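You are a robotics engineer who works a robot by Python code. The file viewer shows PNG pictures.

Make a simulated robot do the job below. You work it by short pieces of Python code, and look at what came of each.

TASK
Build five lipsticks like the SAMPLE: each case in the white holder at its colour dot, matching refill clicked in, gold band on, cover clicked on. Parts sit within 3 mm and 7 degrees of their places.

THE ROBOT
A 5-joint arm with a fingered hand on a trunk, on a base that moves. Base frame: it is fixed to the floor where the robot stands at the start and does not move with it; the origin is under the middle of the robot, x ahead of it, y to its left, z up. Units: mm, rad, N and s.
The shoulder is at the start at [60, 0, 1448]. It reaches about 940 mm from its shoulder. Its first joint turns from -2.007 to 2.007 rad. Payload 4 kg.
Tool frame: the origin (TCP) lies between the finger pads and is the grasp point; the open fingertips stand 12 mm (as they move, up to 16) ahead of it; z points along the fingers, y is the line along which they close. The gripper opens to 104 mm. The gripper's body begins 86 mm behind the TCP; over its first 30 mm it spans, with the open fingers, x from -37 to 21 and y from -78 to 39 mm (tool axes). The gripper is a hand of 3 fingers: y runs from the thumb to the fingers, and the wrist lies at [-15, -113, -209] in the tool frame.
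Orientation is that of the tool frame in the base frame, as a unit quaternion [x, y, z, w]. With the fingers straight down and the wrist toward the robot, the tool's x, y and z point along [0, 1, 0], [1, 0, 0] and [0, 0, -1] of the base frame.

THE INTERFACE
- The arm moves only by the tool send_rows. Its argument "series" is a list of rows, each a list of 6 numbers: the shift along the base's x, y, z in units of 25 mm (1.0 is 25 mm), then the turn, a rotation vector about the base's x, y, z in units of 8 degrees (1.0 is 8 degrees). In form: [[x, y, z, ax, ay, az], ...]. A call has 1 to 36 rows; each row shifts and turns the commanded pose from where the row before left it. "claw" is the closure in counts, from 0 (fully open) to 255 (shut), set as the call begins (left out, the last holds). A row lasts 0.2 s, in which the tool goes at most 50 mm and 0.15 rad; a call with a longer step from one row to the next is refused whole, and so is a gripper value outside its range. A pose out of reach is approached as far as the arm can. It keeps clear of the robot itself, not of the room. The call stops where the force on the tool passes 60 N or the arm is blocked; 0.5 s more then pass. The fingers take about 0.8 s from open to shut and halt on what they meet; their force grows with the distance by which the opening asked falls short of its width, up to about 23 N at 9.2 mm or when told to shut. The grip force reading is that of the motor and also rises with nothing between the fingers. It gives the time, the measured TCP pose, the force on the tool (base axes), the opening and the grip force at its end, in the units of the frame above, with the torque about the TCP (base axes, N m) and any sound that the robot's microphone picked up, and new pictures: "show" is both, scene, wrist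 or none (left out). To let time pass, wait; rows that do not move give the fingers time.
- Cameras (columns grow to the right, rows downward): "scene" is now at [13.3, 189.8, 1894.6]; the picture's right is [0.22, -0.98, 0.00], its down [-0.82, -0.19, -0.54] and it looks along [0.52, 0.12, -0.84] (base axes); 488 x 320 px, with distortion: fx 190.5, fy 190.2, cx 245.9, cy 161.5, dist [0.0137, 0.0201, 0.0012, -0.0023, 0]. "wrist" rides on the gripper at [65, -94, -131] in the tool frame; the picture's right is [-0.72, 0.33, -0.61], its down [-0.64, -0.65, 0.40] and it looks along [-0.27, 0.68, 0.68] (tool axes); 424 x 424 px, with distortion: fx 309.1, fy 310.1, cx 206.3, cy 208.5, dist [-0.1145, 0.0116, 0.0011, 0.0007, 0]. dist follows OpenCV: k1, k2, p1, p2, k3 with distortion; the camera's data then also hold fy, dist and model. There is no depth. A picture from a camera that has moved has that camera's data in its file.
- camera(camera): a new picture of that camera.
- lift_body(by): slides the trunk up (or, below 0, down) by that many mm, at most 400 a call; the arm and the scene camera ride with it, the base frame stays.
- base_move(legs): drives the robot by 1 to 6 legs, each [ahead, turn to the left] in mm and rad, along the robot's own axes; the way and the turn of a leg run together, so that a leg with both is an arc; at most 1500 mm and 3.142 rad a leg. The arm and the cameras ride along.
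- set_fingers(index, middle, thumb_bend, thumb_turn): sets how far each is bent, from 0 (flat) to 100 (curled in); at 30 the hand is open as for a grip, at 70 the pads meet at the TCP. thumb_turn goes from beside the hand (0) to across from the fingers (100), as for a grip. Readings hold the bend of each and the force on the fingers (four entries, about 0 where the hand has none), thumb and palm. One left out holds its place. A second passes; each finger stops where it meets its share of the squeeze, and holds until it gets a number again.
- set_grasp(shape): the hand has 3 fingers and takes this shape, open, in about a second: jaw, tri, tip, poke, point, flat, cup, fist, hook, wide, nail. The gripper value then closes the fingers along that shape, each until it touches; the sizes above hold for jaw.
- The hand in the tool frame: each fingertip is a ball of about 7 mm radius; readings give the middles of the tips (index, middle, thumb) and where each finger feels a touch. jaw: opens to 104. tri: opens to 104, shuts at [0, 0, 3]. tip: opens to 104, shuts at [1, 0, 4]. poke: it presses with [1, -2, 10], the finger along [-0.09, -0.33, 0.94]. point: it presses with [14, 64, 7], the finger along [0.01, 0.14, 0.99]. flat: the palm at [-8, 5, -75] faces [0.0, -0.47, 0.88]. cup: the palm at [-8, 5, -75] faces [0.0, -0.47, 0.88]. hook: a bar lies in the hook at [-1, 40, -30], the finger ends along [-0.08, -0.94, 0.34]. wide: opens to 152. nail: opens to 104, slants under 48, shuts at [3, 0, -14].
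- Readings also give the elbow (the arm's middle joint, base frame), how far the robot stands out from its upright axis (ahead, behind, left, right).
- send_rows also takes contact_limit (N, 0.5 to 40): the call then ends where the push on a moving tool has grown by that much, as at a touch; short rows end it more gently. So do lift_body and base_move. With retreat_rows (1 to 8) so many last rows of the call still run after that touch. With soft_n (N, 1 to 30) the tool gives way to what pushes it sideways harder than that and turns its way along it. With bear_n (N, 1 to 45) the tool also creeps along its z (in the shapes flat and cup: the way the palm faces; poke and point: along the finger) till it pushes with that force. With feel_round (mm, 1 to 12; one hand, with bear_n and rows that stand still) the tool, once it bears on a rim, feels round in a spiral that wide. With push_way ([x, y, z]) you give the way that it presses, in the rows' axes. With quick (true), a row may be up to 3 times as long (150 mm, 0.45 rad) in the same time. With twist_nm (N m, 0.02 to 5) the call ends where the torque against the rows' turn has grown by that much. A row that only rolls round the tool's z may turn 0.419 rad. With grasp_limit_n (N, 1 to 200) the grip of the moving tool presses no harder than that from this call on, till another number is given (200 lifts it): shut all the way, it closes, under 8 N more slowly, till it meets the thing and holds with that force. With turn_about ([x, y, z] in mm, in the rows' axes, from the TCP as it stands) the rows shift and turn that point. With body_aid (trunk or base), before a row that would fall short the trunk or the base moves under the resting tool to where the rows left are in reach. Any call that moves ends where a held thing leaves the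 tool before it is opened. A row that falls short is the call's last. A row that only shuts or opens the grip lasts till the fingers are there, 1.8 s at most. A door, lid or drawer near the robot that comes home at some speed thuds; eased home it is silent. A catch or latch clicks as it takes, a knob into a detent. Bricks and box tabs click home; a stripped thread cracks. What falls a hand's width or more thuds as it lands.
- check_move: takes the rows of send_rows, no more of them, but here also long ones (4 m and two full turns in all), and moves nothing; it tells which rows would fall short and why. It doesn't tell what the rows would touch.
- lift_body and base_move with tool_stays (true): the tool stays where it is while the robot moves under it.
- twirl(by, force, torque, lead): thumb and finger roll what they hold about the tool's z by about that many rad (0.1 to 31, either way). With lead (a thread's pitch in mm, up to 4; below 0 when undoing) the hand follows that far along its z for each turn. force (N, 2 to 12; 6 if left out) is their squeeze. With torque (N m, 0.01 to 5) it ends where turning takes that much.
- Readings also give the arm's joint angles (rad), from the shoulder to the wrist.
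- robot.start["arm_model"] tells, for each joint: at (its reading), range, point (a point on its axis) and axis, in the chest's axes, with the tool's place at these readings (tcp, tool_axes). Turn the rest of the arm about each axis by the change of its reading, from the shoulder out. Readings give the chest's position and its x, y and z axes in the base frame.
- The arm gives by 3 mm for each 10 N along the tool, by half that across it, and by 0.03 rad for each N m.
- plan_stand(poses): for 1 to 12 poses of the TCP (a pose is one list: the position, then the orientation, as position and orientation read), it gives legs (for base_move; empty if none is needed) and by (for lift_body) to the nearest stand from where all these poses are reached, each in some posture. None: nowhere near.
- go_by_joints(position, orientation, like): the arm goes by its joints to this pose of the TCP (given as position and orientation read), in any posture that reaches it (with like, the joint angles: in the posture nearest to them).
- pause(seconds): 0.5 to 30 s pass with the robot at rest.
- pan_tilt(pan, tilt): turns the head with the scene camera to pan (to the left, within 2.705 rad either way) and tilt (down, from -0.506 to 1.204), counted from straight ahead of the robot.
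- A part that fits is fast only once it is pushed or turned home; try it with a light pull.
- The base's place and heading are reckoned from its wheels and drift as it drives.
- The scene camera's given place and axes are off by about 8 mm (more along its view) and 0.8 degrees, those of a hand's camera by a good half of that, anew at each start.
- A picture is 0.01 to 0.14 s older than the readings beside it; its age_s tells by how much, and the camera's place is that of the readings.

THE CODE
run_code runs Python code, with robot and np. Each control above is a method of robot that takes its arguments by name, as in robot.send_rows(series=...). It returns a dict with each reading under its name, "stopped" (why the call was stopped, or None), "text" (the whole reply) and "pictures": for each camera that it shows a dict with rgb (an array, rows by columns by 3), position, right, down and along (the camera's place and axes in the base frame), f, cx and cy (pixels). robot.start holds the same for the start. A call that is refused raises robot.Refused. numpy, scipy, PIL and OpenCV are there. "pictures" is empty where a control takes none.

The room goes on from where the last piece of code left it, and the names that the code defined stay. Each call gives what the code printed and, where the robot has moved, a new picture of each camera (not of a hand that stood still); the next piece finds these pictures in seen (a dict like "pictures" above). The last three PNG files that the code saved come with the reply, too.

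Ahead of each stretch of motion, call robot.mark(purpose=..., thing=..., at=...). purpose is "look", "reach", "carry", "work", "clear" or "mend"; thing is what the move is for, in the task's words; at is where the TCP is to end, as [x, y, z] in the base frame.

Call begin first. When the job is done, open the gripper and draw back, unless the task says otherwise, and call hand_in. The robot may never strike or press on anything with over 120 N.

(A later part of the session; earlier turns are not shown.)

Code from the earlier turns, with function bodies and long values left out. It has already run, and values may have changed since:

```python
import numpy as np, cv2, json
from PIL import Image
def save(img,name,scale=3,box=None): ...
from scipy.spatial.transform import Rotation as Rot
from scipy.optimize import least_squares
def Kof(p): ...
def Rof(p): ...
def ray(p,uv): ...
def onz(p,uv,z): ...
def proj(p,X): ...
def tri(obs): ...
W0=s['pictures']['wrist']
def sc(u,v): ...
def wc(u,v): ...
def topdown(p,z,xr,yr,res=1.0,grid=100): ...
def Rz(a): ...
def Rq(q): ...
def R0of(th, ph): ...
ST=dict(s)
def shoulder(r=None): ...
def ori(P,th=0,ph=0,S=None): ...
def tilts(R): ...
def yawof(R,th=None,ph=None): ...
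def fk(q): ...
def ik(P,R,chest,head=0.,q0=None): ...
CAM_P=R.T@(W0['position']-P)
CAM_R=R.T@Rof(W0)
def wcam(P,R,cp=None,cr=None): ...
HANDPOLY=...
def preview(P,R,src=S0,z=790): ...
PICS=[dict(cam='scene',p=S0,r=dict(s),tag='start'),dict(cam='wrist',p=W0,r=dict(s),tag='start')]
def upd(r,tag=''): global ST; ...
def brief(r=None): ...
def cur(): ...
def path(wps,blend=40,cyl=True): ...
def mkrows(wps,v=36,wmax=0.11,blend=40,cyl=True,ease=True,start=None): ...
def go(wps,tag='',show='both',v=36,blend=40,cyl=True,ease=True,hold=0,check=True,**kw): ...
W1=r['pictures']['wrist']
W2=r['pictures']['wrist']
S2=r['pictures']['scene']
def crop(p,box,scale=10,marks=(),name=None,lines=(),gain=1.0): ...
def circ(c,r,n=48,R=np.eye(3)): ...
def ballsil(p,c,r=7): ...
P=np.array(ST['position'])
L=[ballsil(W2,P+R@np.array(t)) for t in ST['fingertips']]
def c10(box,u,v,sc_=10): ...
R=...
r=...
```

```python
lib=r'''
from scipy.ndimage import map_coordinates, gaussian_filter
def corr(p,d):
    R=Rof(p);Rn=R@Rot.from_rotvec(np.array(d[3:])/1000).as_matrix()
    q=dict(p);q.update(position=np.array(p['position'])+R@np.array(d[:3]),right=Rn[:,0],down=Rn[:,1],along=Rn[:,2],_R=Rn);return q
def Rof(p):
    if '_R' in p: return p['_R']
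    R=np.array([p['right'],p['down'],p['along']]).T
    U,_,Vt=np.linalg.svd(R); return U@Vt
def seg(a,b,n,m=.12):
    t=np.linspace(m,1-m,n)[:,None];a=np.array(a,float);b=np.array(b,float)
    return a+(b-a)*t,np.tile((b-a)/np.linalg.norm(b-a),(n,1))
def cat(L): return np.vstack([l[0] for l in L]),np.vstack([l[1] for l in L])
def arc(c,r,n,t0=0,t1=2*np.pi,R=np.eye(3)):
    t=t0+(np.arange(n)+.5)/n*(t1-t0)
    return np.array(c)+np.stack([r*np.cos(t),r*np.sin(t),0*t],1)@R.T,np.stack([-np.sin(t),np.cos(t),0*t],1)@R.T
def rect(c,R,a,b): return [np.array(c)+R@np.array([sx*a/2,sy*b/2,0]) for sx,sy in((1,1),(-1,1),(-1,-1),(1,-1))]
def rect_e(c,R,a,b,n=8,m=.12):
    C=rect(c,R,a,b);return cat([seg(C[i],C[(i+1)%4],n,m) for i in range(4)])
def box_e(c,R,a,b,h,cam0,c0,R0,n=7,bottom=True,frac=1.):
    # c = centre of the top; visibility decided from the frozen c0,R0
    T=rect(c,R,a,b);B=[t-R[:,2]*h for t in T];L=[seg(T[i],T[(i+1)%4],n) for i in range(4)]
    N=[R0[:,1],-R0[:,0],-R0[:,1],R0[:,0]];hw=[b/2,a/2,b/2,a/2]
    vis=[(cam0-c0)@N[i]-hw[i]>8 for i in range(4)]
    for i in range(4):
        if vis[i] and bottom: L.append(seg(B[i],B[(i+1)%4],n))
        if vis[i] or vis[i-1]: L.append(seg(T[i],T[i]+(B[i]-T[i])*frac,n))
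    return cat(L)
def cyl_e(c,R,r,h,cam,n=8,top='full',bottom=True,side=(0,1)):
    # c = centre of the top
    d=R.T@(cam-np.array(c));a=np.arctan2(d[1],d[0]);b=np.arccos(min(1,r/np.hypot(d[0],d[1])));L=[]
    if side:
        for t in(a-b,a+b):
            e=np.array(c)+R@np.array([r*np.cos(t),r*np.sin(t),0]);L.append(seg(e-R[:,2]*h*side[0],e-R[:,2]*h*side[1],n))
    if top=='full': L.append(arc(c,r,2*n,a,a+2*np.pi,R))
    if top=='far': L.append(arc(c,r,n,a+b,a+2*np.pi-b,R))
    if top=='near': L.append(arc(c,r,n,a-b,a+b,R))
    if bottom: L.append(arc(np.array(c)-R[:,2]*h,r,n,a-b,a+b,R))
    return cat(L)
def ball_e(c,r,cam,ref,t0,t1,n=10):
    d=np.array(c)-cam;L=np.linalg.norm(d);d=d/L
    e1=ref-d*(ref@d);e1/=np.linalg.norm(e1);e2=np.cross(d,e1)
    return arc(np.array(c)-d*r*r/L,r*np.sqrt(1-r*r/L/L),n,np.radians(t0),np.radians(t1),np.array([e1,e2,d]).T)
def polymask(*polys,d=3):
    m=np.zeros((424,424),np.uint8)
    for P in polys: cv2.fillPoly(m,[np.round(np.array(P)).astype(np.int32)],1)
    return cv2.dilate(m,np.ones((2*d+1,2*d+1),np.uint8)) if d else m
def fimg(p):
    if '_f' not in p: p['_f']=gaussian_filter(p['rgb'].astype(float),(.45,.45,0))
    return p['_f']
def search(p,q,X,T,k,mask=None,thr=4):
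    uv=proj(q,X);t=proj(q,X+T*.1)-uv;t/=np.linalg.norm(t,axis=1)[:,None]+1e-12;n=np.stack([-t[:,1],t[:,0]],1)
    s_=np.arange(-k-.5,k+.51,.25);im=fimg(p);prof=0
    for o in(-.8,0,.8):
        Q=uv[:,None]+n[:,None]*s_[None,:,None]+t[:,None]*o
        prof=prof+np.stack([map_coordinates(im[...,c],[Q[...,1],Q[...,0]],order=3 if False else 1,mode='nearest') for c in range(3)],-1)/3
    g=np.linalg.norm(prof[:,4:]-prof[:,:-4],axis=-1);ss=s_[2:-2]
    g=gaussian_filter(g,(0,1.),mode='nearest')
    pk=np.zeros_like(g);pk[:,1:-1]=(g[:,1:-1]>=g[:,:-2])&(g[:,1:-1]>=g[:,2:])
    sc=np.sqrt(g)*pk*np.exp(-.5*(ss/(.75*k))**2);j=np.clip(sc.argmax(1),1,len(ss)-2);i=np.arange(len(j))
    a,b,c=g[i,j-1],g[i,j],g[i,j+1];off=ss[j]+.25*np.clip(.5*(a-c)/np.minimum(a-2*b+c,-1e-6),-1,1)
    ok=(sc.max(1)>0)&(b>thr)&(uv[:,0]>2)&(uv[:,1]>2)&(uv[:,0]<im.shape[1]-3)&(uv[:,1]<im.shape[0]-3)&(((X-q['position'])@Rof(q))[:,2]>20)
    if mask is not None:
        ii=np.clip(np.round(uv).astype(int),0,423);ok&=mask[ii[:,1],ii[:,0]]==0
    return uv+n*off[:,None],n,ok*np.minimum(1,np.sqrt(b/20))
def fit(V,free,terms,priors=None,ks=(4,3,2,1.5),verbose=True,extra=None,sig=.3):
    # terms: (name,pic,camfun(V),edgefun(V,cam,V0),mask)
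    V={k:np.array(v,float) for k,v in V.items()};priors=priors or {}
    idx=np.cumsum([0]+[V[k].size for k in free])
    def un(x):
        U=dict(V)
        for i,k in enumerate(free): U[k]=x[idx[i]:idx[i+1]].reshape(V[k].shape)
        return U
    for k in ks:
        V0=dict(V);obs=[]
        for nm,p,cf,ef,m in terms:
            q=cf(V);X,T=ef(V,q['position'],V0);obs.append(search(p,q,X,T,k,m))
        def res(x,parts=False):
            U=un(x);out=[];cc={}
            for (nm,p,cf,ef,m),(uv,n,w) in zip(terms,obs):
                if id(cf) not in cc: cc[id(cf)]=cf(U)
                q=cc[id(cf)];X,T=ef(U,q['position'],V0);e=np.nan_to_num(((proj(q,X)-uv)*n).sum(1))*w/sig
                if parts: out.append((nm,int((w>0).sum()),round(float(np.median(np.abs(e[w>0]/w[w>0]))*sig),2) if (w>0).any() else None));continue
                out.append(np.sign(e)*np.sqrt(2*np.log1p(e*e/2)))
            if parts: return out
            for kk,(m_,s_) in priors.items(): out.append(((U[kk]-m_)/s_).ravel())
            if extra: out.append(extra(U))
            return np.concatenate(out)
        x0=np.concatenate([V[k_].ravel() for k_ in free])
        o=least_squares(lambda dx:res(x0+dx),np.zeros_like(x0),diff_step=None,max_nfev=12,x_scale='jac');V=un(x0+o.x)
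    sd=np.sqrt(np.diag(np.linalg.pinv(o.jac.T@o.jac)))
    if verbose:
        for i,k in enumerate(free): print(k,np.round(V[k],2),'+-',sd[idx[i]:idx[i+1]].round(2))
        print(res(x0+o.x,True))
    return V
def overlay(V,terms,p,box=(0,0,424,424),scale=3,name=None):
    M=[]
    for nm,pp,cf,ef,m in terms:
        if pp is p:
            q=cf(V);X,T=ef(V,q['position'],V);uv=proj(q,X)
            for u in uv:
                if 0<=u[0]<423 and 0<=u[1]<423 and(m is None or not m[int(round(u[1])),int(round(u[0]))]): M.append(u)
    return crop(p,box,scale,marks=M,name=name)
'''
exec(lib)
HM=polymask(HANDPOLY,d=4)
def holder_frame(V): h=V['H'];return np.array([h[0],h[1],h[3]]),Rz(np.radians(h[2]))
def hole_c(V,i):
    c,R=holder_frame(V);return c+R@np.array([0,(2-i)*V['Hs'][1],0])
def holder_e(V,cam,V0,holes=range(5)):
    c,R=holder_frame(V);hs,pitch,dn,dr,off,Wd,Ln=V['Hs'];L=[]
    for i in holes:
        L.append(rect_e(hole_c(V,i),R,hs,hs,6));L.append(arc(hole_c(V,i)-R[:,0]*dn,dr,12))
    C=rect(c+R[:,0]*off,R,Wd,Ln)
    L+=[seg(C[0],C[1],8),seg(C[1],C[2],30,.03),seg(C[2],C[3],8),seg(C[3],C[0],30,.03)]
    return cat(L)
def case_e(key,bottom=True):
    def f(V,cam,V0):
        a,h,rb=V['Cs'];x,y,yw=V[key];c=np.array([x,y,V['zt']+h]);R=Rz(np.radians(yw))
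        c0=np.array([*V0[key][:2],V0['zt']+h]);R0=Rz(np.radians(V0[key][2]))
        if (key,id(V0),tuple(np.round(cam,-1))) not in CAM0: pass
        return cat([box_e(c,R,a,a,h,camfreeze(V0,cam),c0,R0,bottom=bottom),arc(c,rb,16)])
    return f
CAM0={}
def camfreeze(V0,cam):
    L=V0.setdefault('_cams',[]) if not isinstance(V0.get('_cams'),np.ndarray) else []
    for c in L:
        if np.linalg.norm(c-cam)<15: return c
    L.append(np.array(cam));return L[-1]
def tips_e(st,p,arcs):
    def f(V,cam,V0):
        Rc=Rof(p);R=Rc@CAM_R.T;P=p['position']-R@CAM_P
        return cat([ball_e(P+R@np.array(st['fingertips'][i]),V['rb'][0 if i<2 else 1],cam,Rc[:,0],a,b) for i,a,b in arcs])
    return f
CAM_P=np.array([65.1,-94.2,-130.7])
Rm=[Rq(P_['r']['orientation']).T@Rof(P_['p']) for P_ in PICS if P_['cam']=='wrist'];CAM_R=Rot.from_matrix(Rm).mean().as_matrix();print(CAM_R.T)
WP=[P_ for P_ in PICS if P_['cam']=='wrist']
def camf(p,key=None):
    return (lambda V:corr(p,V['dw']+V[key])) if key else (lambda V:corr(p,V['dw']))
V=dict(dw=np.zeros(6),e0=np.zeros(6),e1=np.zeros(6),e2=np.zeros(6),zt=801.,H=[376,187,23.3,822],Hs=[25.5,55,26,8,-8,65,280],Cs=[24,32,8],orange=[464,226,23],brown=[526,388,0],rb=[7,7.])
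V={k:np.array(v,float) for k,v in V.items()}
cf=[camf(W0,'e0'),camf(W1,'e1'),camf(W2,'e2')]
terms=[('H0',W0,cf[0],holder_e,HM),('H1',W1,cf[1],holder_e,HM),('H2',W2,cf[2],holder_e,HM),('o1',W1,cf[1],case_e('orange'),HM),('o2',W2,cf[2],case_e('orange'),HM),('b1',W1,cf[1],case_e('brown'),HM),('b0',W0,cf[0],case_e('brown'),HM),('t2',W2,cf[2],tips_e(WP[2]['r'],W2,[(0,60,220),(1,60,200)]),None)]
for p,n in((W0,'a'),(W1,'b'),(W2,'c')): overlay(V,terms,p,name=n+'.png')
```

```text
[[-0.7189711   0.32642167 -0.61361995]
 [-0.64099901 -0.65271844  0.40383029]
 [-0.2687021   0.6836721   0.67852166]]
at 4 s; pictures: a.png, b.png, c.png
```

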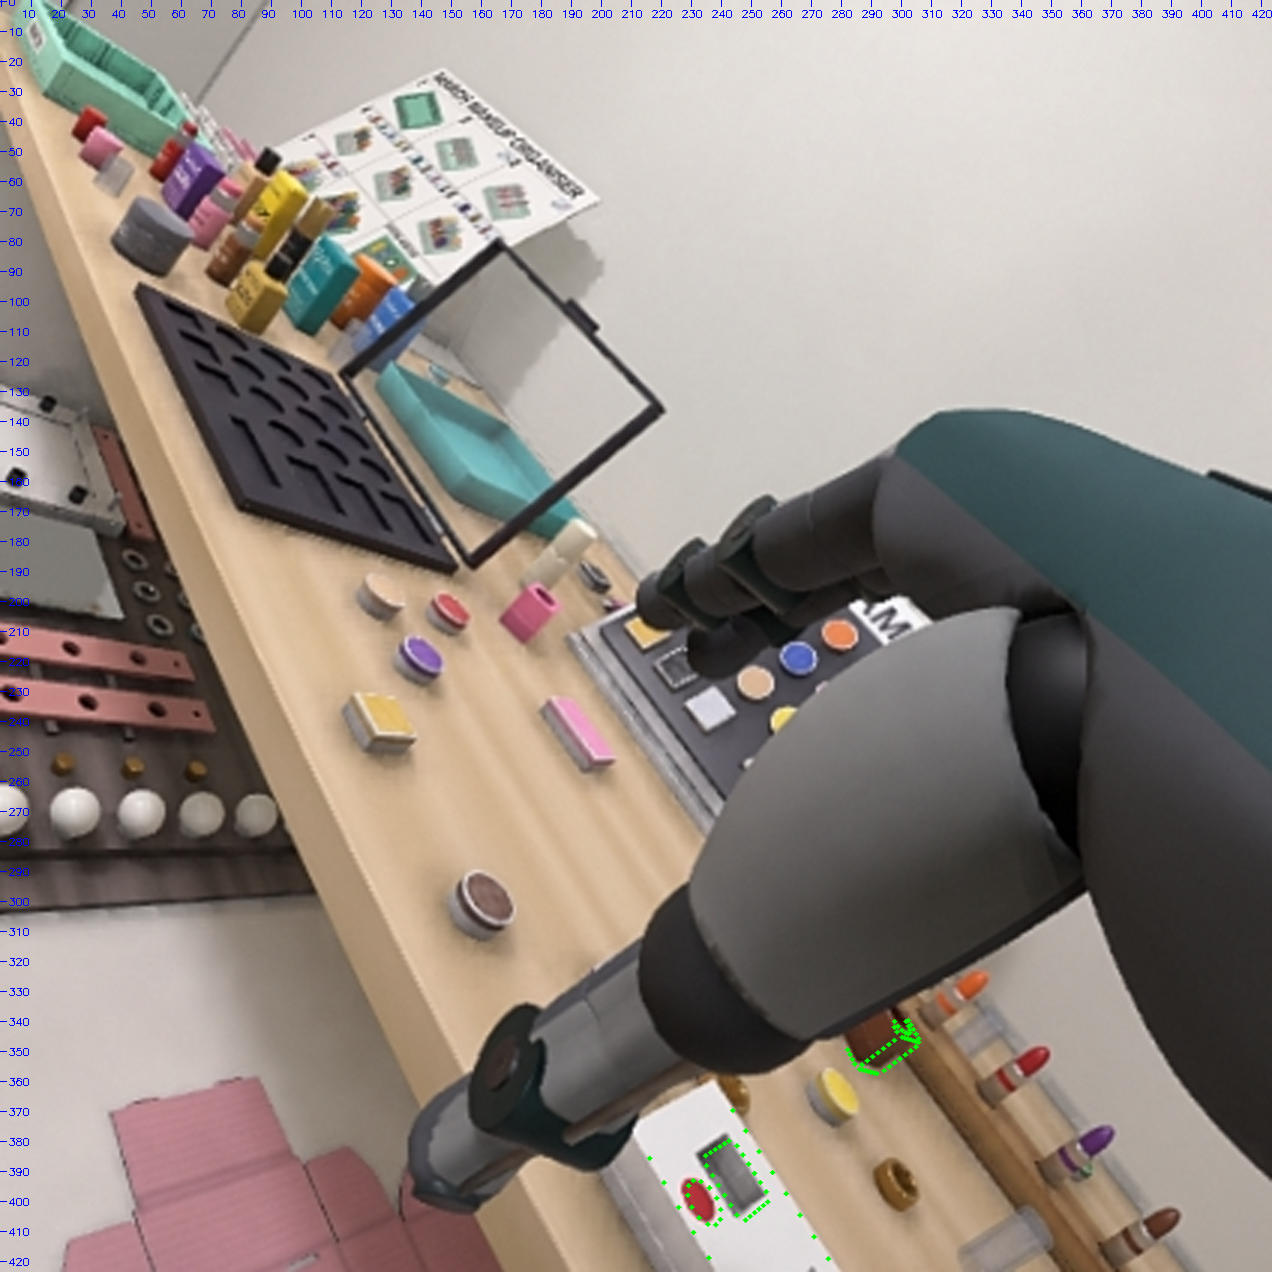

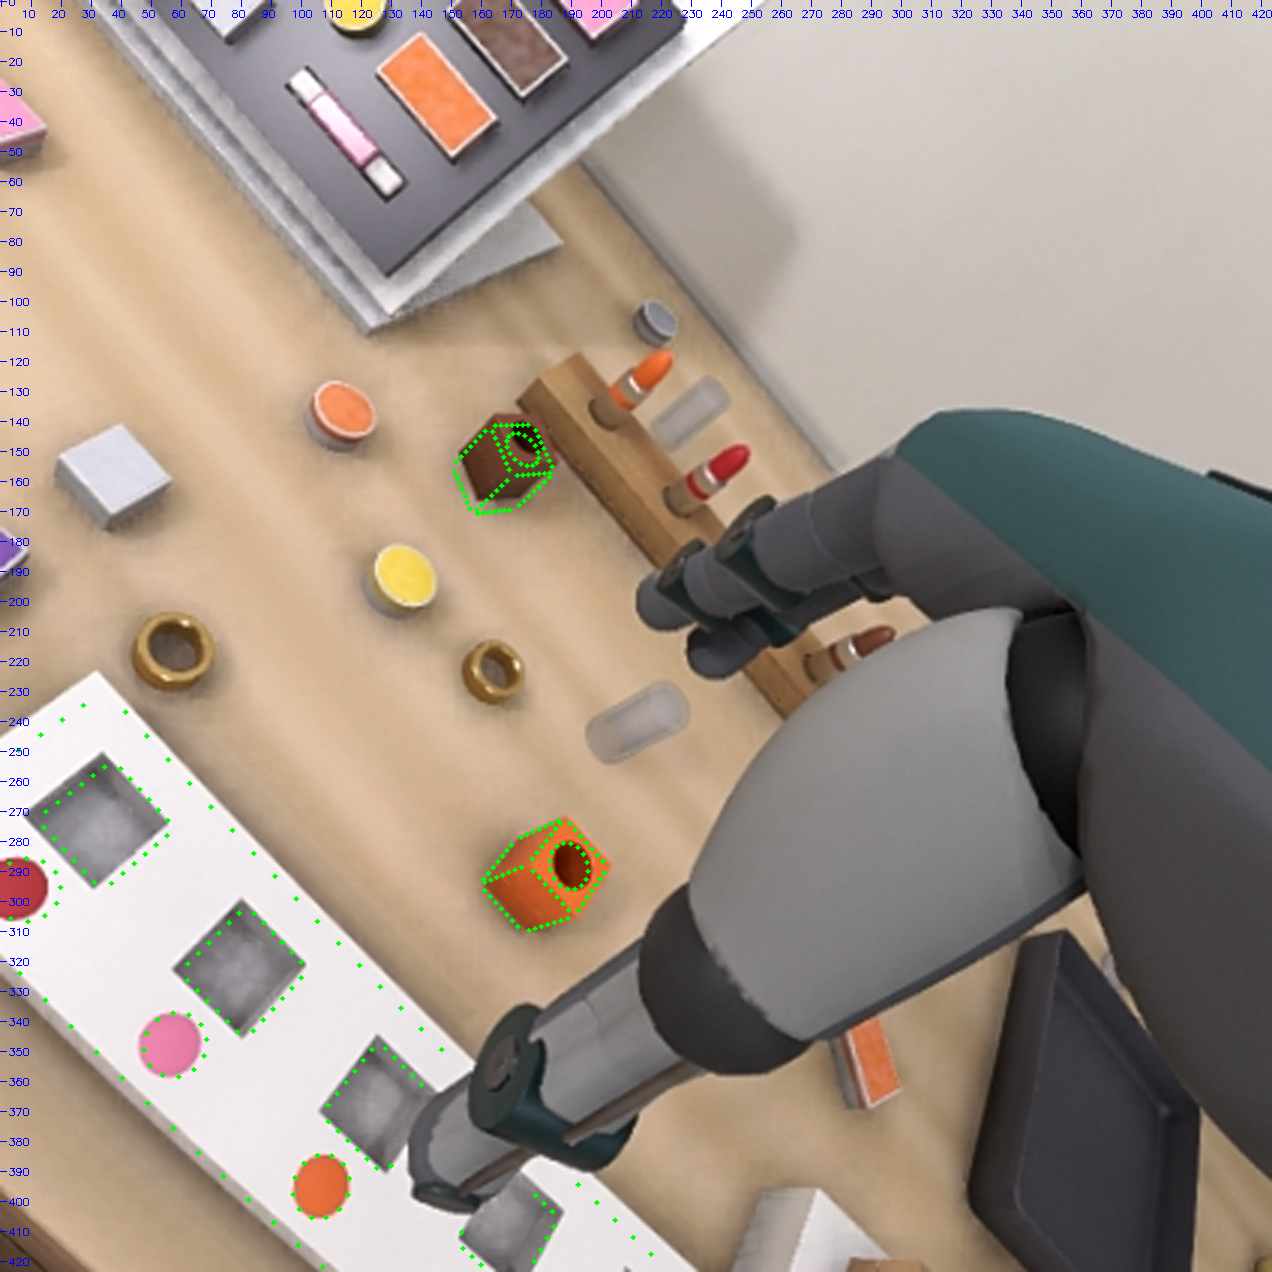

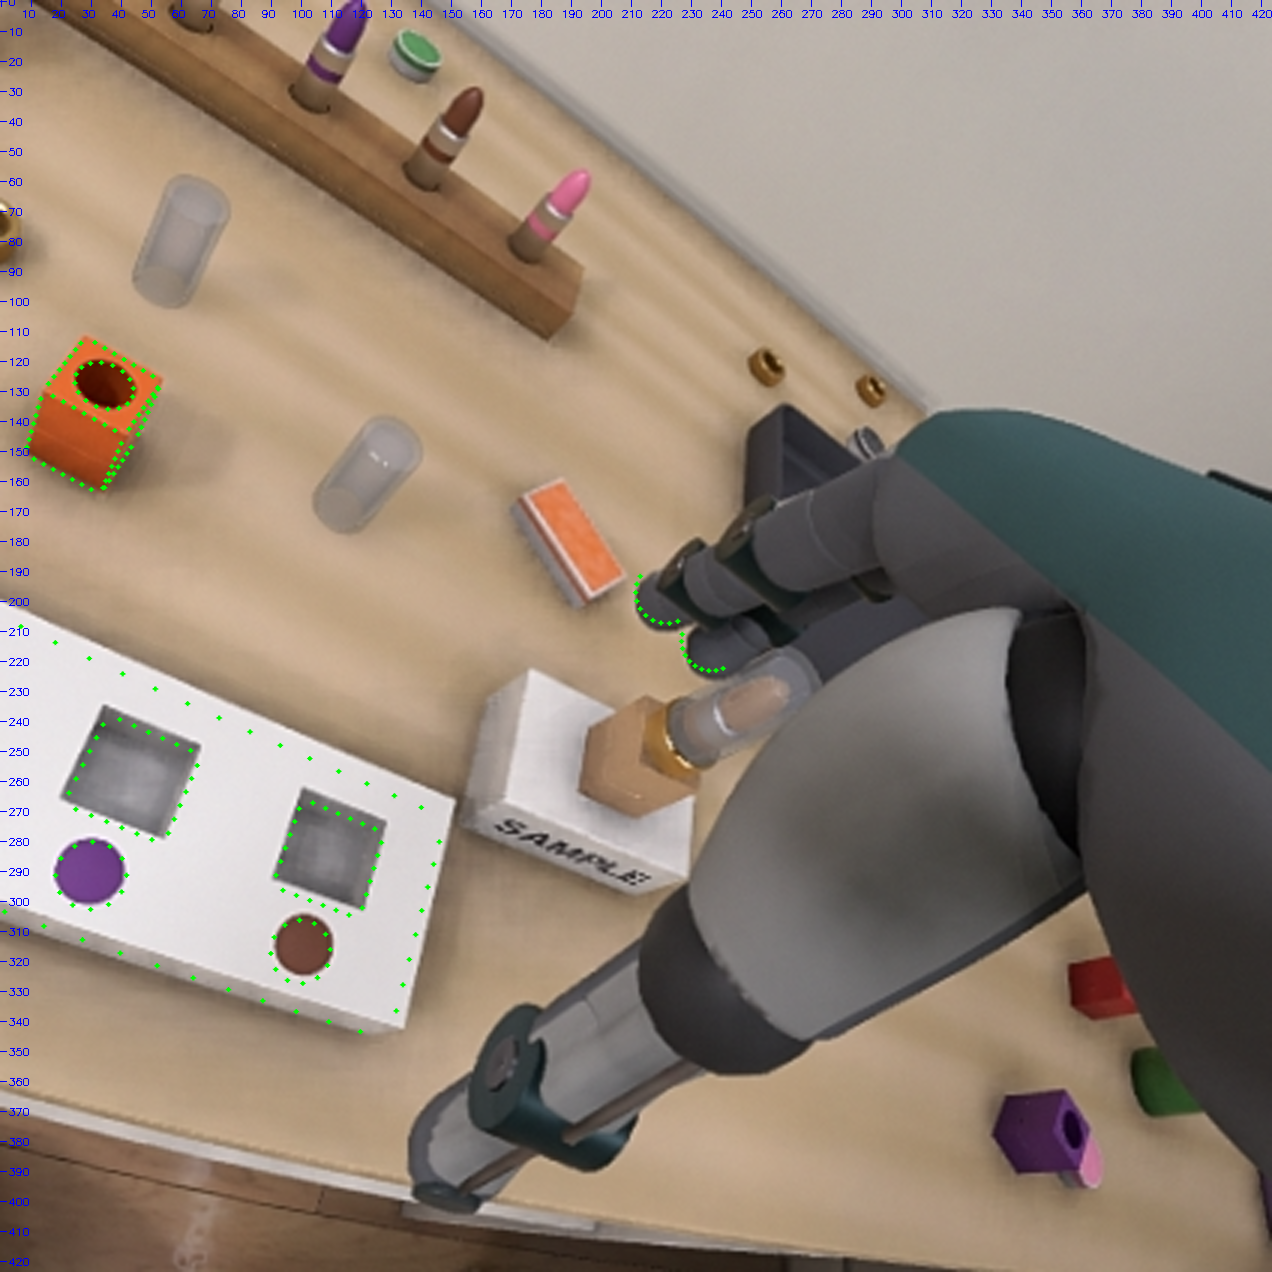

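```python
lib2=r'''
def ell_e(c,R,r,l,cam,n=16,zmin=0.12):
    A=R@np.diag([r,r,l]);u=np.linalg.solve(A,cam-np.array(c));L=np.linalg.norm(u);d=u/L
    e1=np.array([0,0,1.])-d*d[2];e1/=np.linalg.norm(e1);e2=np.cross(d,e1)
    X,T=arc(d/L,np.sqrt(1-1/L/L),n,-1.35,1.35,np.array([e1,e2,d]).T)
    T=T@A.T;return np.array(c)+X@A.T,T/np.linalg.norm(T,axis=1)[:,None]
def refill_geo(V,c,R,cam,low=8):
    # c = centre of the sleeve's top
    rs,z1,z2,rb,lb,zb=V['Rs']
    return cat([cyl_e(c-R[:,2]*z1,R,rs,z2-z1,cam,6,top='near',bottom=True,side=None),cyl_e(c,R,rs,z2+low,cam,8,top=None,bottom=False),ell_e(c+R[:,2]*zb,R,rb,lb,cam)])
def refill_e(key):
    return lambda V,cam,V0: refill_geo(V,np.array([*V[key],V['zt']+V['Rz']]),np.eye(3),cam)
def cover_e(key):
    return lambda V,cam,V0: cyl_e([*V[key],V['zt']+V['Vs'][1]],np.eye(3),V['Vs'][0],V['Vs'][1],cam,8,top='far')
def band_geo(V,c,R,cam):
    ro,h,ri=V['Bs'];d=R.T@(cam-c);a=np.arctan2(d[1],d[0])
    return cat([cyl_e(c,R,ro,h,cam,7,top='far',side=(.2,.8)),arc(c,ri,8,a-1.3,a+1.3,R)])
def band_e(key):
    return lambda V,cam,V0: band_geo(V,np.array([*V[key],V['zt']+V['Bs'][1]]),np.eye(3),cam)
def rack_e(V,cam,V0):
    x,y,yw,a,b,h=V['rack'];R=Rz(np.radians(yw));c=np.array([x,y,V['zt']+h]);T=rect(c,R,a,b);B=[t-[0,0,h] for t in T]
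    return cat([seg(T[0],T[1],6),seg(T[1],T[2],24,.03),seg(T[2],T[3],6),seg(B[1],B[2],24,.03),seg(T[3],T[0],24,.03)])
'''
exec(lib2)
print(onz(W1,wc(528,436),833),onz(W0,wc(545,597),833),onz(W2,wc(1072,1130),833))
for n,o in [('cov1',[(W1,wc(660,708)),(W2,wc(195,202))]),('orange',[(W1,wc(671,353)),(W0,wc(987,976))]),('red',[(W1,wc(748,450)),(W0,wc(1048,1050))]),('purple',[(W2,wc(358,0)),(W0,wc(1113,1129))]),('band1',[(W1,wc(496,667)),(W0,wc(900,1176))])]: print(n,tri(o))
print('pink tip',onz(W2,wc(585,171),872),'cov2',onz(W2,wc(392,445),845),onz(W2,wc(340,505),801),'cov3',onz(W1,wc(668,432),801),'band0',onz(W1,wc(174,645),811),'b3',onz(W2,wc(770,363),811),'b4',onz(W2,wc(874,386),811))
print('rack',onz(W1,wc(516,403),801),onz(W2,wc(549,340),801),onz(W1,wc(540,379),818),onz(W1,wc(579,352),818),onz(W2,wc(573,312),818),onz(W2,wc(585,267),818))
```

```text
[532.3718458  394.25669584 833.        ] [335.01798376 670.47790658 833.        ] [ 553.01529955 -241.82328623  833.        ]
cov1 (array([529.92769345, 265.53381216, 841.77887431]), [0.8988198314322601, 0.8988198314322959])
orange (array([605.36376892, 413.73495597, 868.41515875]), [0.9899391709123838, 0.9899391709124672])
red (array([624.96973976, 361.16449329, 869.80276174]), [0.15043425753577194, 0.15043425753546033])
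purple (array([637.61930572, 308.34241314, 873.86181387]), [0.9583784891892229, 0.9583784891890254])
band1 (array([487.69904722, 306.29818383, 808.60086716]), [0.5014754513569641, 0.5014754513570813])
pink tip [688.62771352 210.00442431 872.        ] cov2 [520.12093101 162.88682449 845.        ] [523.5820896  164.49196434 801.        ] cov3 [670.01086484 413.07094325 801.        ] band0 [370.33370969 338.3931448  811.        ] b3 [829.42724334  86.37475397 811.        ] b4 [930.79203526  22.14518336 811.        ]
rack [567.31821113 432.17565954 801.        ] [686.11349586 171.48440168 801.        ] [571.43782903 434.35604736 818.        ] [607.15064703 451.47078774 818.        ] [691.77238149 172.93561679 818.        ] [727.12295338 188.72910396 818.        ]
at 4 s; pictures: none, as the robot has not moved
```

```python
V.update({k:np.array(v,float) for k,v in dict(H=[376.5,188,23.3,822],Hs=[26,55,26,8,-8,70,288],brown=[532.4,394.3,0],pink=[335,670.5,10],purple=[553,-242,-20],
 r_orange=[602,413],r_red=[623,361.5],r_purple=[644,310],r_brown=[665,259],r_pink=[687,209],Rz=849.-801,Rs=[7.3,9,14,6.2,23,0],
 cov1=[529.5,265.5],cov2=[522,163.5],cov3=[670,413],Vs=[9.5,43],band0=[370.3,338.4],band1=[486.5,305.5],band3=[829.4,86.4],band4=[930.8,22.1],Bs=[11.5,10,8],rack=[649,312,23.6,39,288,17]).items()})
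RN=['orange','red','purple','brown','pink']
def T_(nm,i,ef,m=HM): return (nm+str(i),[W0,W1,W2][i],cf[i],ef,m)
terms=[T_('H',i,holder_e) for i in range(3)]+[T_('or',i,case_e('orange')) for i in(1,2)]+[T_('br',i,case_e('brown')) for i in(0,1)]
terms+=[T_('rack',i,rack_e) for i in range(3)]
terms+=[T_('r'+k,i,refill_e('r_'+k)) for k,ii in dict(orange=(0,1),red=(0,1),purple=(0,2),brown=(0,1,2),pink=(2,)).items() for i in ii]
terms+=[T_('c1_',1,cover_e('cov1')),T_('c1_',2,cover_e('cov1')),T_('c2_',2,cover_e('cov2')),T_('c3_',1,cover_e('cov3')),T_('b0_',1,band_e('band0')),T_('b1_',1,band_e('band1')),T_('b1_',0,band_e('band1'))]
terms+=[('t2',W2,cf[2],tips_e(WP[2]['r'],W2,[(0,70,210),(1,70,190)]),None),('t1',W1,cf[1],tips_e(WP[1]['r'],W1,[(0,70,210),(1,70,190)]),None)]
pri=dict(dw=(np.zeros(6),np.array([3,3,3,6,6,6.])),rb=(7,.3))
for k in('e0','e1','e2'): pri[k]=(np.zeros(6),np.array([.5,.5,.5,1.5,1.5,1.5]))
free=['dw','e0','e1','e2','zt','H','Hs','Cs','orange','brown','rack','Rz','Rs','cov1','cov2','cov3','Vs','band0','band1','Bs','rb']+['r_'+k for k in RN]
import time;t0=time.time()
V=fit(V,free,terms,pri,ks=(5,3,2,1.5));print(time.time()-t0)
for p,n in((W0,'a'),(W1,'b'),(W2,'c')): overlay(V,terms,p,name=n+'.png')
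```

```text
dw [-0.73 -1.14  2.25  1.51  3.32  2.02] +- [0.44 0.47 0.76 1.72 1.46 1.11]
e0 [ 0.34  0.53 -0.03 -0.25 -0.31 -0.73] +- [0.41 0.44 0.47 1.01 1.09 1.1 ]
e1 [-0.17 -0.12  0.12  1.08  0.17 -0.25] +- [0.35 0.35 0.36 1.   1.03 0.96]
e2 [-0.18 -0.45 -0.02 -0.74  0.35  1.11] +- [0.35 0.35 0.39 1.02 1.15 1.06]
zt 799.17 +- [1.02]
H [378.73 190.5   24.26 821.07] +- [0.73 0.15 0.07 0.89]
Hs [ 26.65  55.93  26.85   7.87  -7.52  70.98 289.27] +- [0.07 0.11 0.08 0.04 0.05 0.16 0.61]
Cs [24.68 31.48  8.21] +- [0.08 0.14 0.06]
orange [468.84 227.97  24.67] +- [0.95 0.18 0.25]
brown [536.06 397.1   -1.54] +- [1.21 0.55 0.52]
rack [648.1  312.27  24.21  40.15 289.93  21.28] +- [1.46 0.49 0.12 0.28 0.81 0.12]
Rz 48.31 +- [431.58]
Rs [ 7.89  5.68 10.47  5.68  9.92 13.6 ] +- [5.0000e-02 4.3156e+02 4.3156e+02 3.2000e-01 1.7800e+00 4.3155e+02]
cov1 [536.56 267.41] +- [1.13 0.28]
cov2 [527.21 164.82] +- [1.06 0.22]
cov3 [670.55 414.49] +- [1.68 0.75]
Vs [10.88 42.2 ] +- [0.05 0.21]
band0 [373.85 340.85] +- [0.87 0.4 ]
band1 [490.72 307.78] +- [1.06 0.34]
Bs [11.51 10.2   9.02] +- [0.07 0.25 0.14]
rb [7.17 7.  ] +- [0.15 0.3 ]
r_orange [602.03 414.28] +- [1.46 0.68]
r_red [625.26 363.26] +- [1.5  0.55]
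r_purple [647.96 312.09] +- [1.51 0.51]
r_brown [670.79 260.98] +- [1.57 0.45]
r_pink [694.12 210.06] +- [1.65 0.43]
[('H0', 44, 0.09), ('H1', 143, 0.06), ('H2', 104, 0.08), ('or1', 77, 0.08), ('or2', 77, 0.14), ('br0', 41, 0.15), ('br1', 78, 0.17), ('rack0', 39, 0.09), ('rack1', 33, 0.07), ('rack2', 61, 0.06), ('rorange0', 27, 0.08), ('rorange1', 43, 0.08), ('rred0', 43, 0.06), ('rred1', 44, 0.07), ('rpurple0', 43, 0.08), ('rpurple2', 33, 0.11), ('rbrown0', 44, 0.06), ('rbrown1', 2, 0.11), ('rbrown2', 44, 0.08), ('rpink2', 44, 0.09), ('c1_1', 32, 0.11), ('c1_2', 32, 0.06), ('c2_2', 32, 0.11), ('c3_1', 32, 0.15), ('b0_1', 36, 0.41), ('b1_1', 35, 0.24), ('b1_0', 35, 0.17), ('t2', 18, 0.22), ('t1', 18, 0.26)]
67.64242243766785
at 4 s; pictures: a.png, b.png, c.png
```

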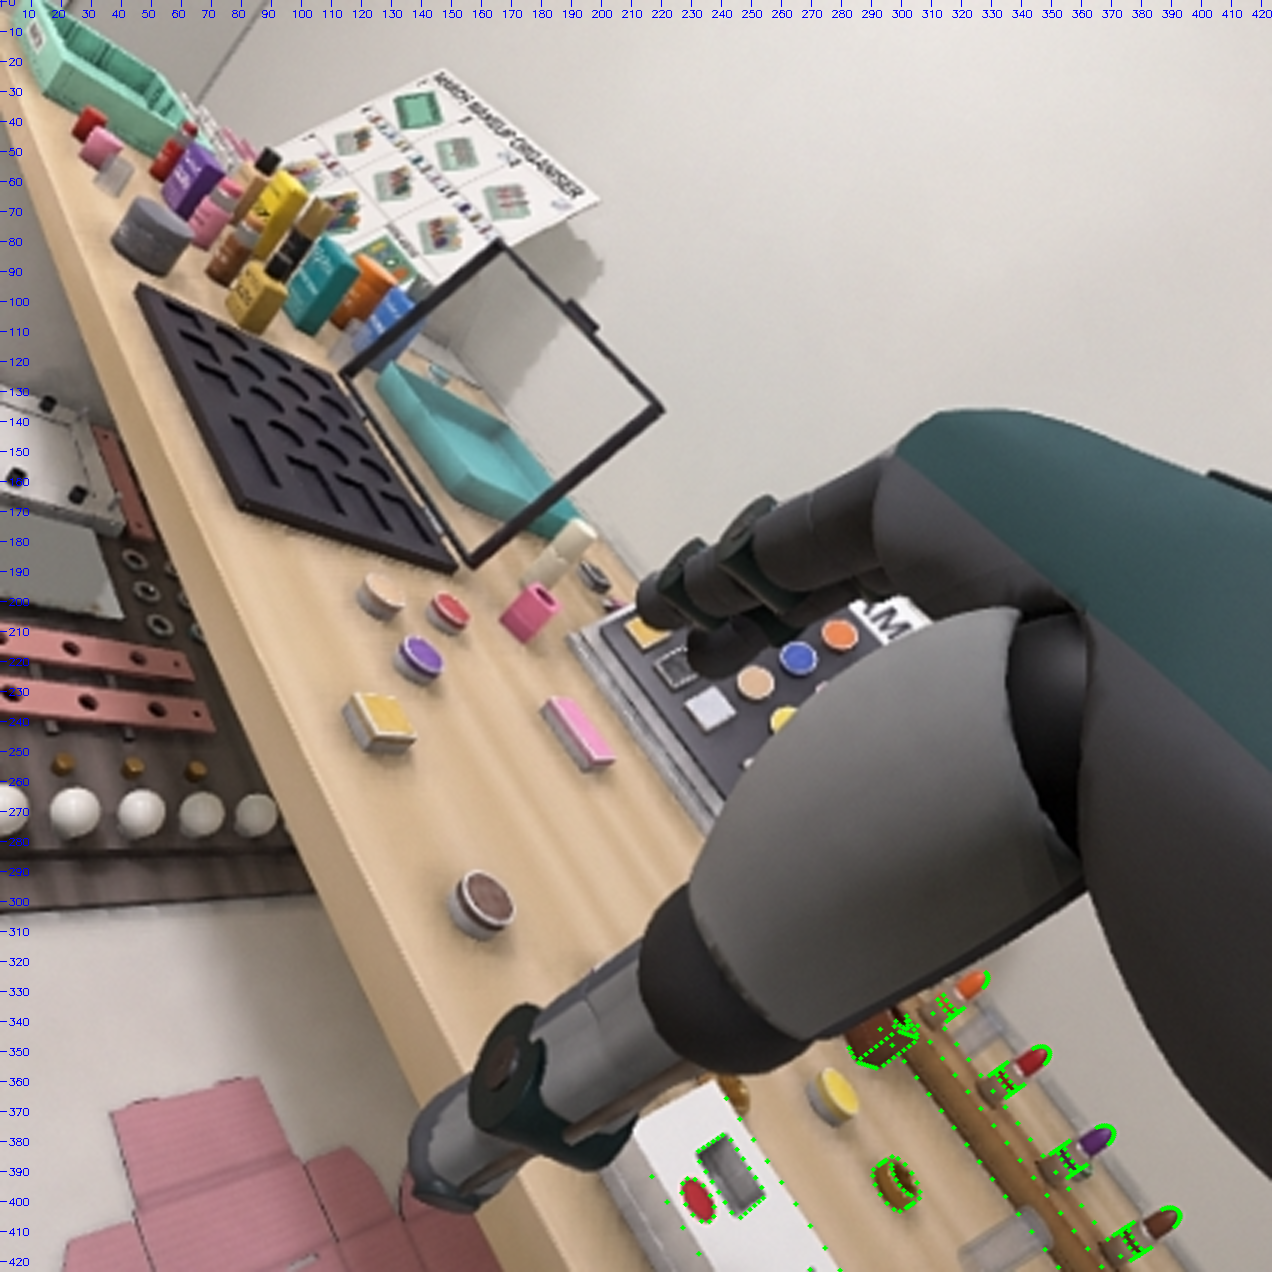

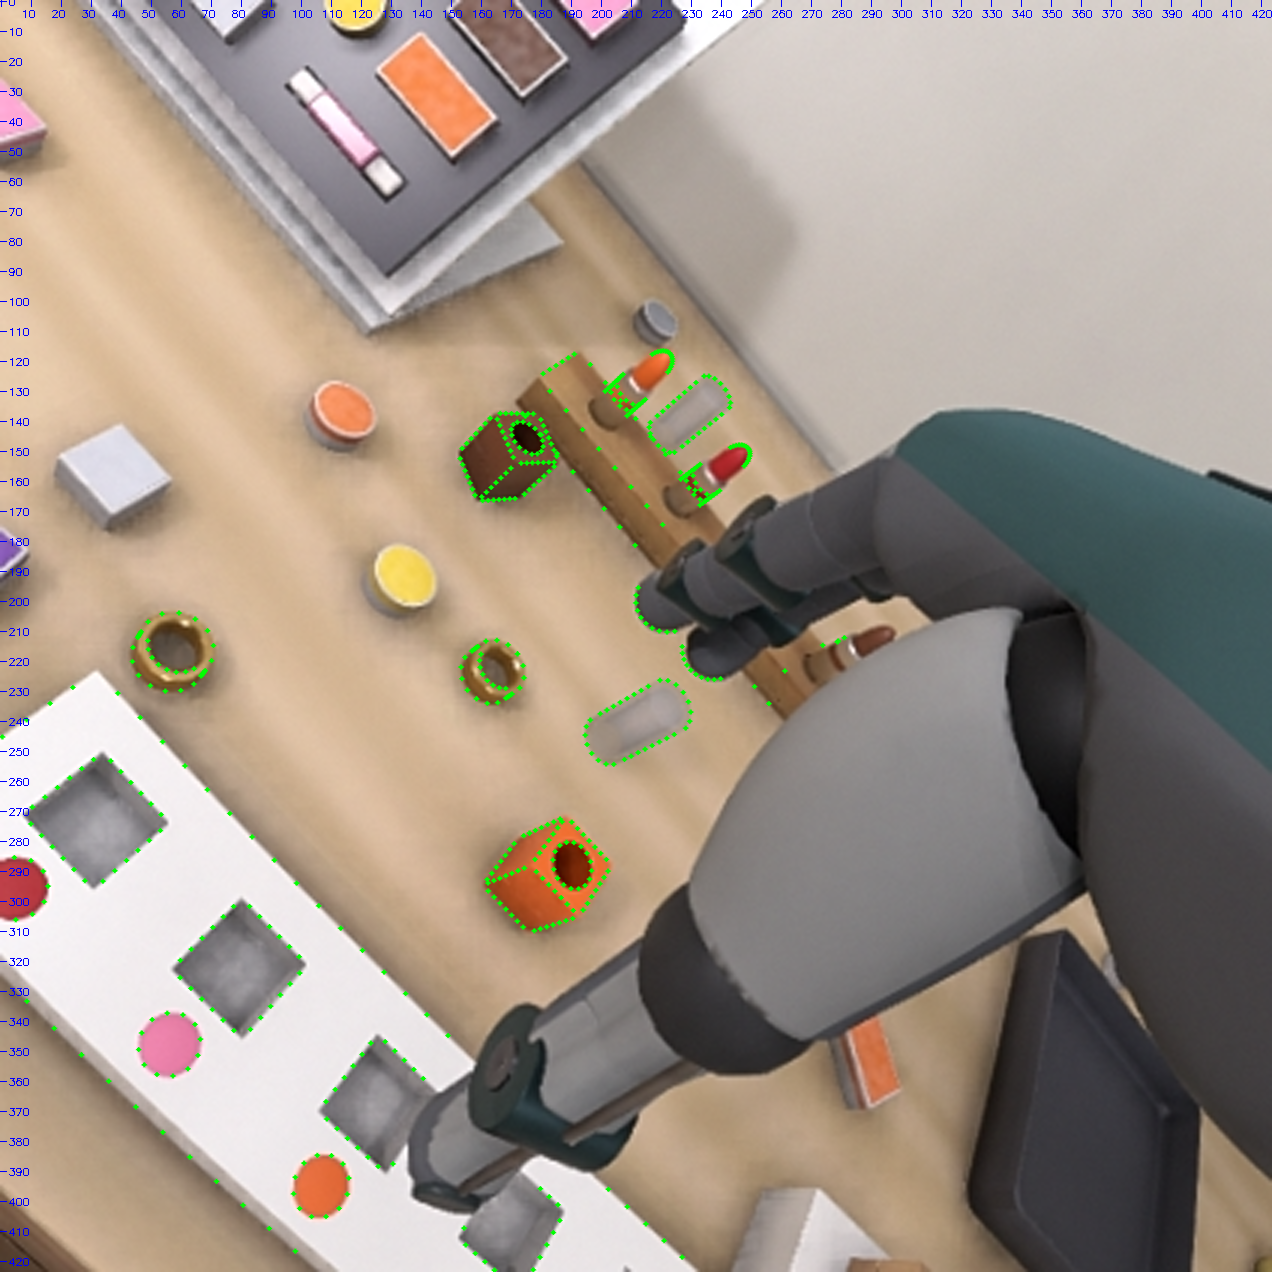

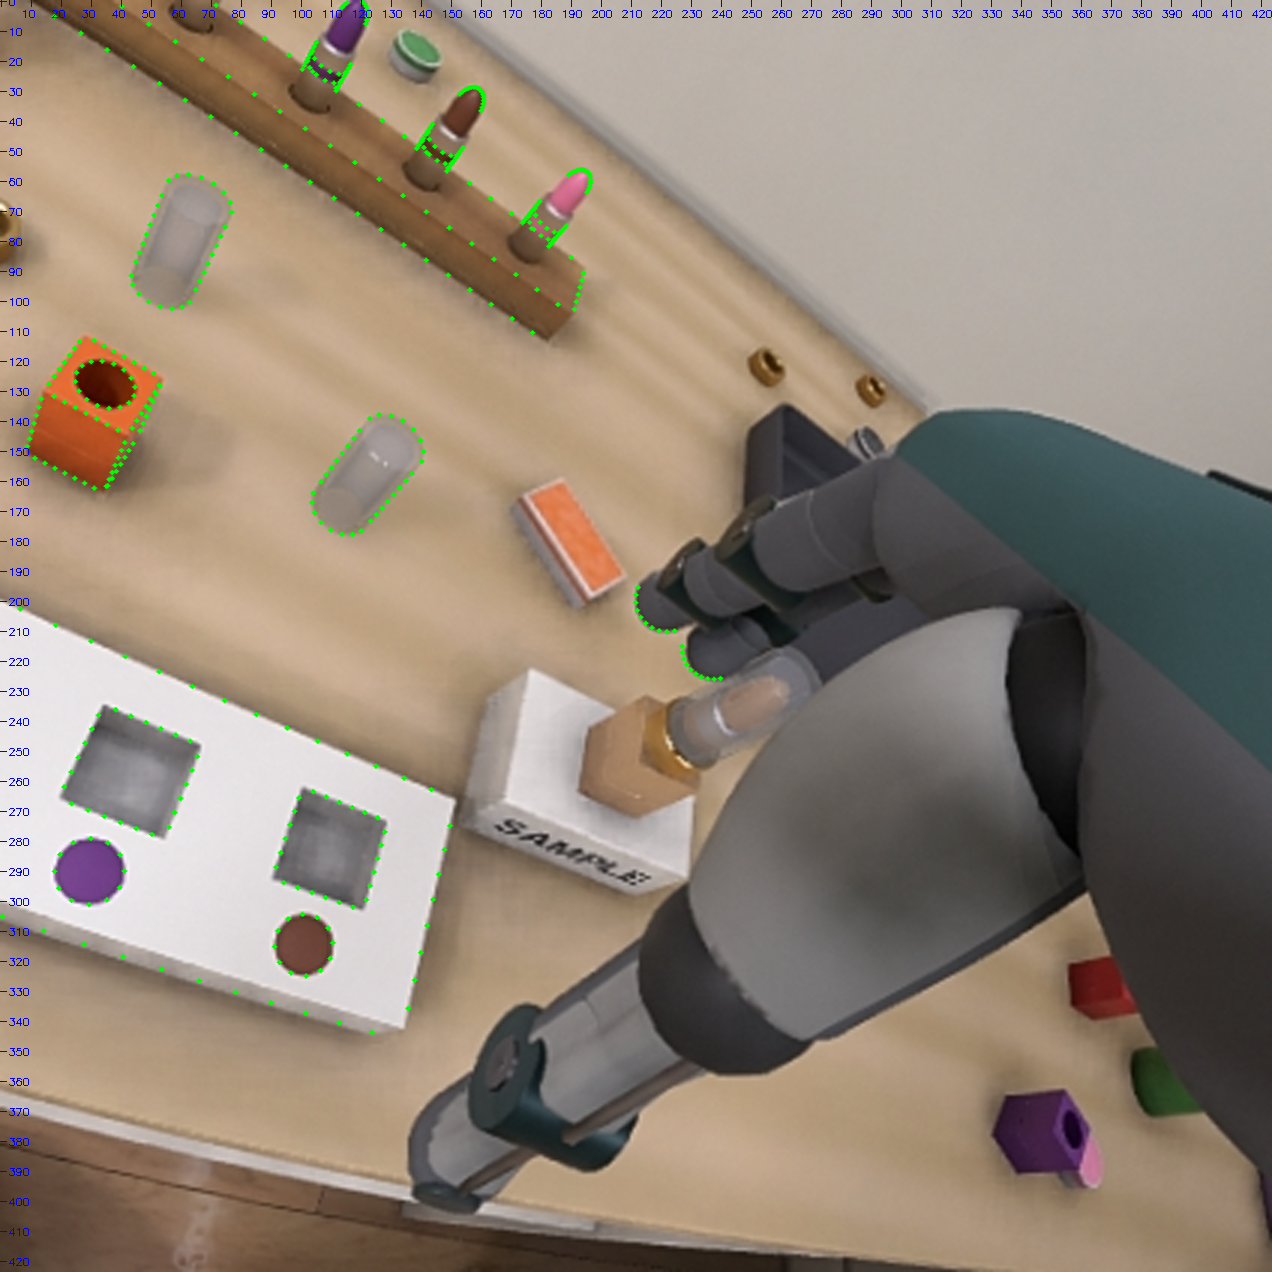

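```python
zc=V['zt']+V['Cs'][1]
q0=cf[0](V);q2=cf[2](V)
def bestyaw(key,p,cfun,xy,mask=HM,ys=(-30,0,30)):
    out=[]
    for y in ys:
        U=dict(V);U[key]=np.r_[xy[:2],y];tm=[(key,p,cfun,case_e(key),mask)]
        U=fit(U,[key],tm,ks=(3,2,1.5,1.2),verbose=True);out.append(U[key])
    return out
a=bestyaw('pink',W0,cf[0],onz(q0,wc(545,597),zc))
b=bestyaw('purple',W2,cf[2],onz(q2,wc(1072,1130),zc))
c=bestyaw('red',W2,cf[2],onz(q2,wc(1085,988),V['zt']))
crop(W0,(155,180,205,225),14,name='a.png');crop(W2,(320,310,400,405),12,name='b.png')
```

```text
pink [341.42 681.99 -34.56] +- [0.25 0.36 0.7 ]
[('pink', 79, 0.2)]
pink [341.41 682.   -34.57] +- [0.25 0.36 0.7 ]
[('pink', 79, 0.22)]
pink [341.42 682.    55.44] +- [0.25 0.36 0.7 ]
[('pink', 79, 0.2)]
purple [ 556.83 -243.35  -12.36] +- [0.11 0.12 1.01]
[('purple', 68, 0.12)]
purple [ 556.83 -243.35  -12.36] +- [0.11 0.12 1.01]
[('purple', 68, 0.12)]
purple [ 556.89 -243.56   21.56] +- [0.16 0.22 1.01]
[('purple', 37, 0.18)]
red [ 670.55 -284.76  -25.81] +- [0.48 0.52 1.66]
[('red', 16, 0.2)]
red [ 671.22 -286.06   18.03] +- [0.25 0.33 0.91]
[('red', 24, 0.07)]
red [ 671.23 -286.07   18.02] +- [0.25 0.32 0.92]
[('red', 24, 0.07)]
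at 4 s; pictures: a.png, b.png
```

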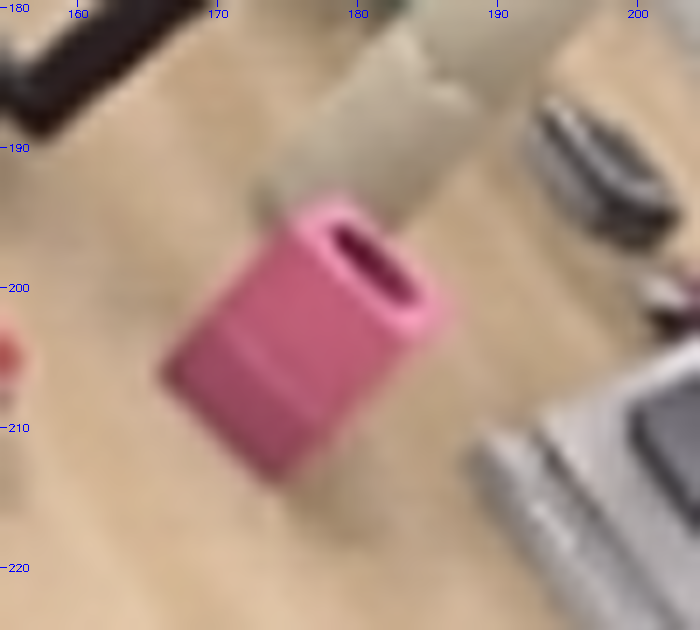

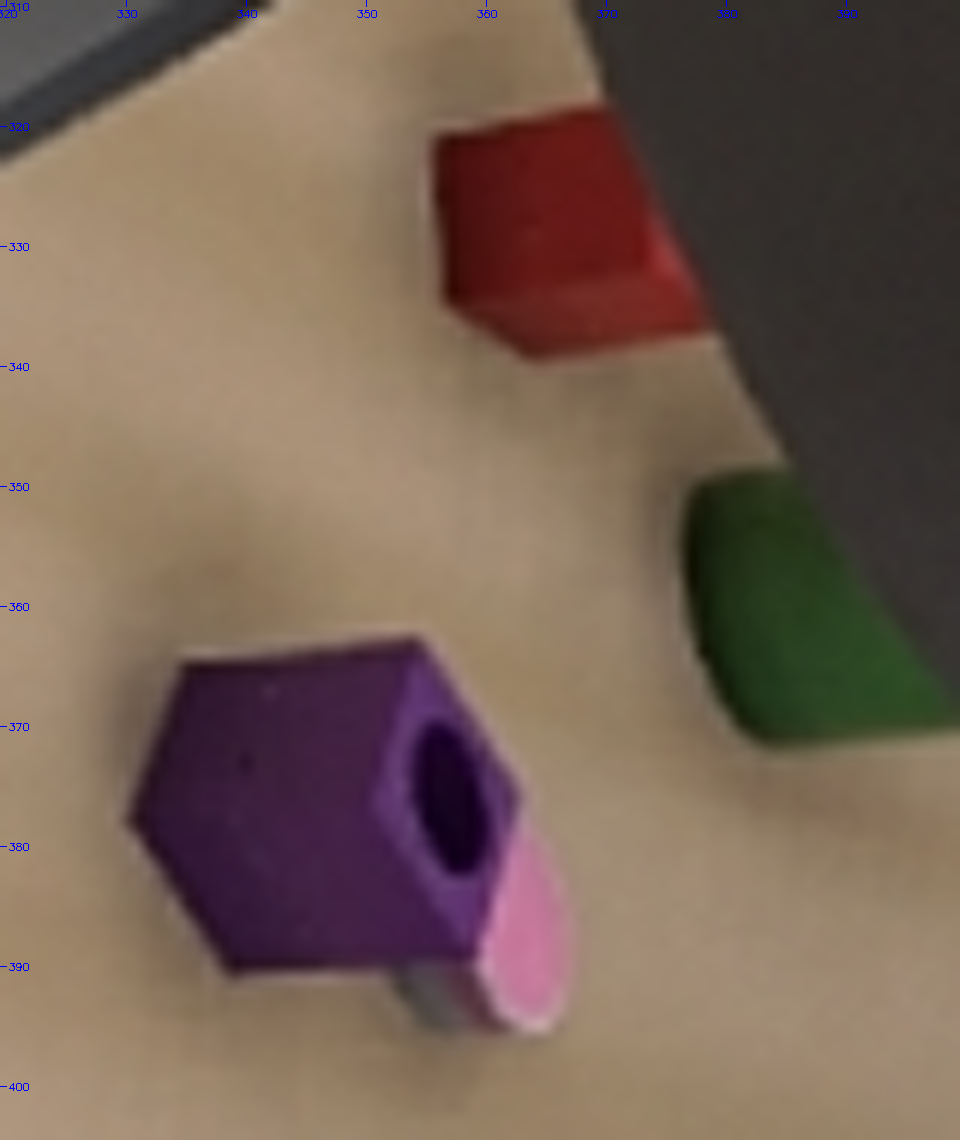

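```python
V['pink']=a[2];V['purple']=b[0];V['red']=c[1]
hs=V['Hs'][0];_,RH=holder_frame(V)
def holefloor(q,i,d):
    C=rect(hole_c(V,i)-[0,0,d],RH,hs,hs);return proj(q,C+[C[0]])
q1=cf[1](V)
im1=crop(W2,(10,225,140,310),10,gain=.7);im2=crop(W2,(10,225,140,310),10,lines=[holefloor(q2,i,d) for i in(3,4) for d in(10,15,20)],gain=.7)
Image.fromarray(np.vstack([im1,im2])).save('a.png')
# sample: heights along a vertical edge
B=onz(q2,(153.3,274.6),V['zt']);print(B)
def hgt(q,xy,uv):
    zs=np.arange(780,930,.1);u=proj(q,np.c_[np.tile(xy[:2],(len(zs),1)),zs]);e=np.linalg.norm(u-uv,axis=1);return zs[e.argmin()],e.min()
zb=hgt(q2,B,(168,266.3));print('block top',zb)
Cn=onz(q2,(192.3,263.2),zb[0]);print(Cn,onz(q2,(211.3,272.2),zb[0]),onz(q2,(195.6,242.3),zb[0]),'case top',hgt(q2,Cn,(212.8,253.2)))
Cs_=(onz(q2,(211.3,272.2),zb[0])+onz(q2,(195.6,242.3),zb[0]))/2
z0=hgt(q2,Cn,(212.8,253.2))[0]
L=[proj(q2,circ([*Cs_[:2],z0+dz],rr)) for dz,rr in((0,11.5),(10,11.5),(52.2,10.9))]
crop(W2,(185,205,285,280),12,name='b.png',lines=L,marks=[proj(q2,[*Cs_[:2],z0+dz])[0] for dz in(20,30,40)])
print(Cs_,z0)
for k,i in dict(red=0,pink=1,orange=2,purple=3,brown=4).items():
    h=hole_c(V,i);y1=yawof(ori([*V[k][:2],825]));y2=yawof(ori(h))
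    print(k,h.round(1),'case off',round((V[k][2]-y1+45)%90-45,1),'hole off',round(V['H'][2]-y2,1))
```

```text
[472.03075771  58.80074913 799.17287592]
block top (np.float64(827.3000000000108), np.float64(0.5012296803592173))
[495.06746291  41.33717187 827.3       ] [504.57581929  18.97770028 827.3       ] [516.87130384  51.08537022 827.3       ] case top (np.float64(859.400000000018), np.float64(0.1323490419638474))
[510.72356156  35.03153525 827.3       ] 859.400000000018
red [332.8 292.5 821.1] case off 44.4 hole off -20.6
pink [355.7 241.5 821.1] case off -11.0 hole off -12.7
orange [378.7 190.5 821.1] case off -2.6 hole off -4.2
purple [401.7 139.5 821.1] case off 15.3 hole off 4.4
brown [424.7  88.5 821.1] case off -40.0 hole off 13.0
at 4 s; pictures: a.png, b.png
```

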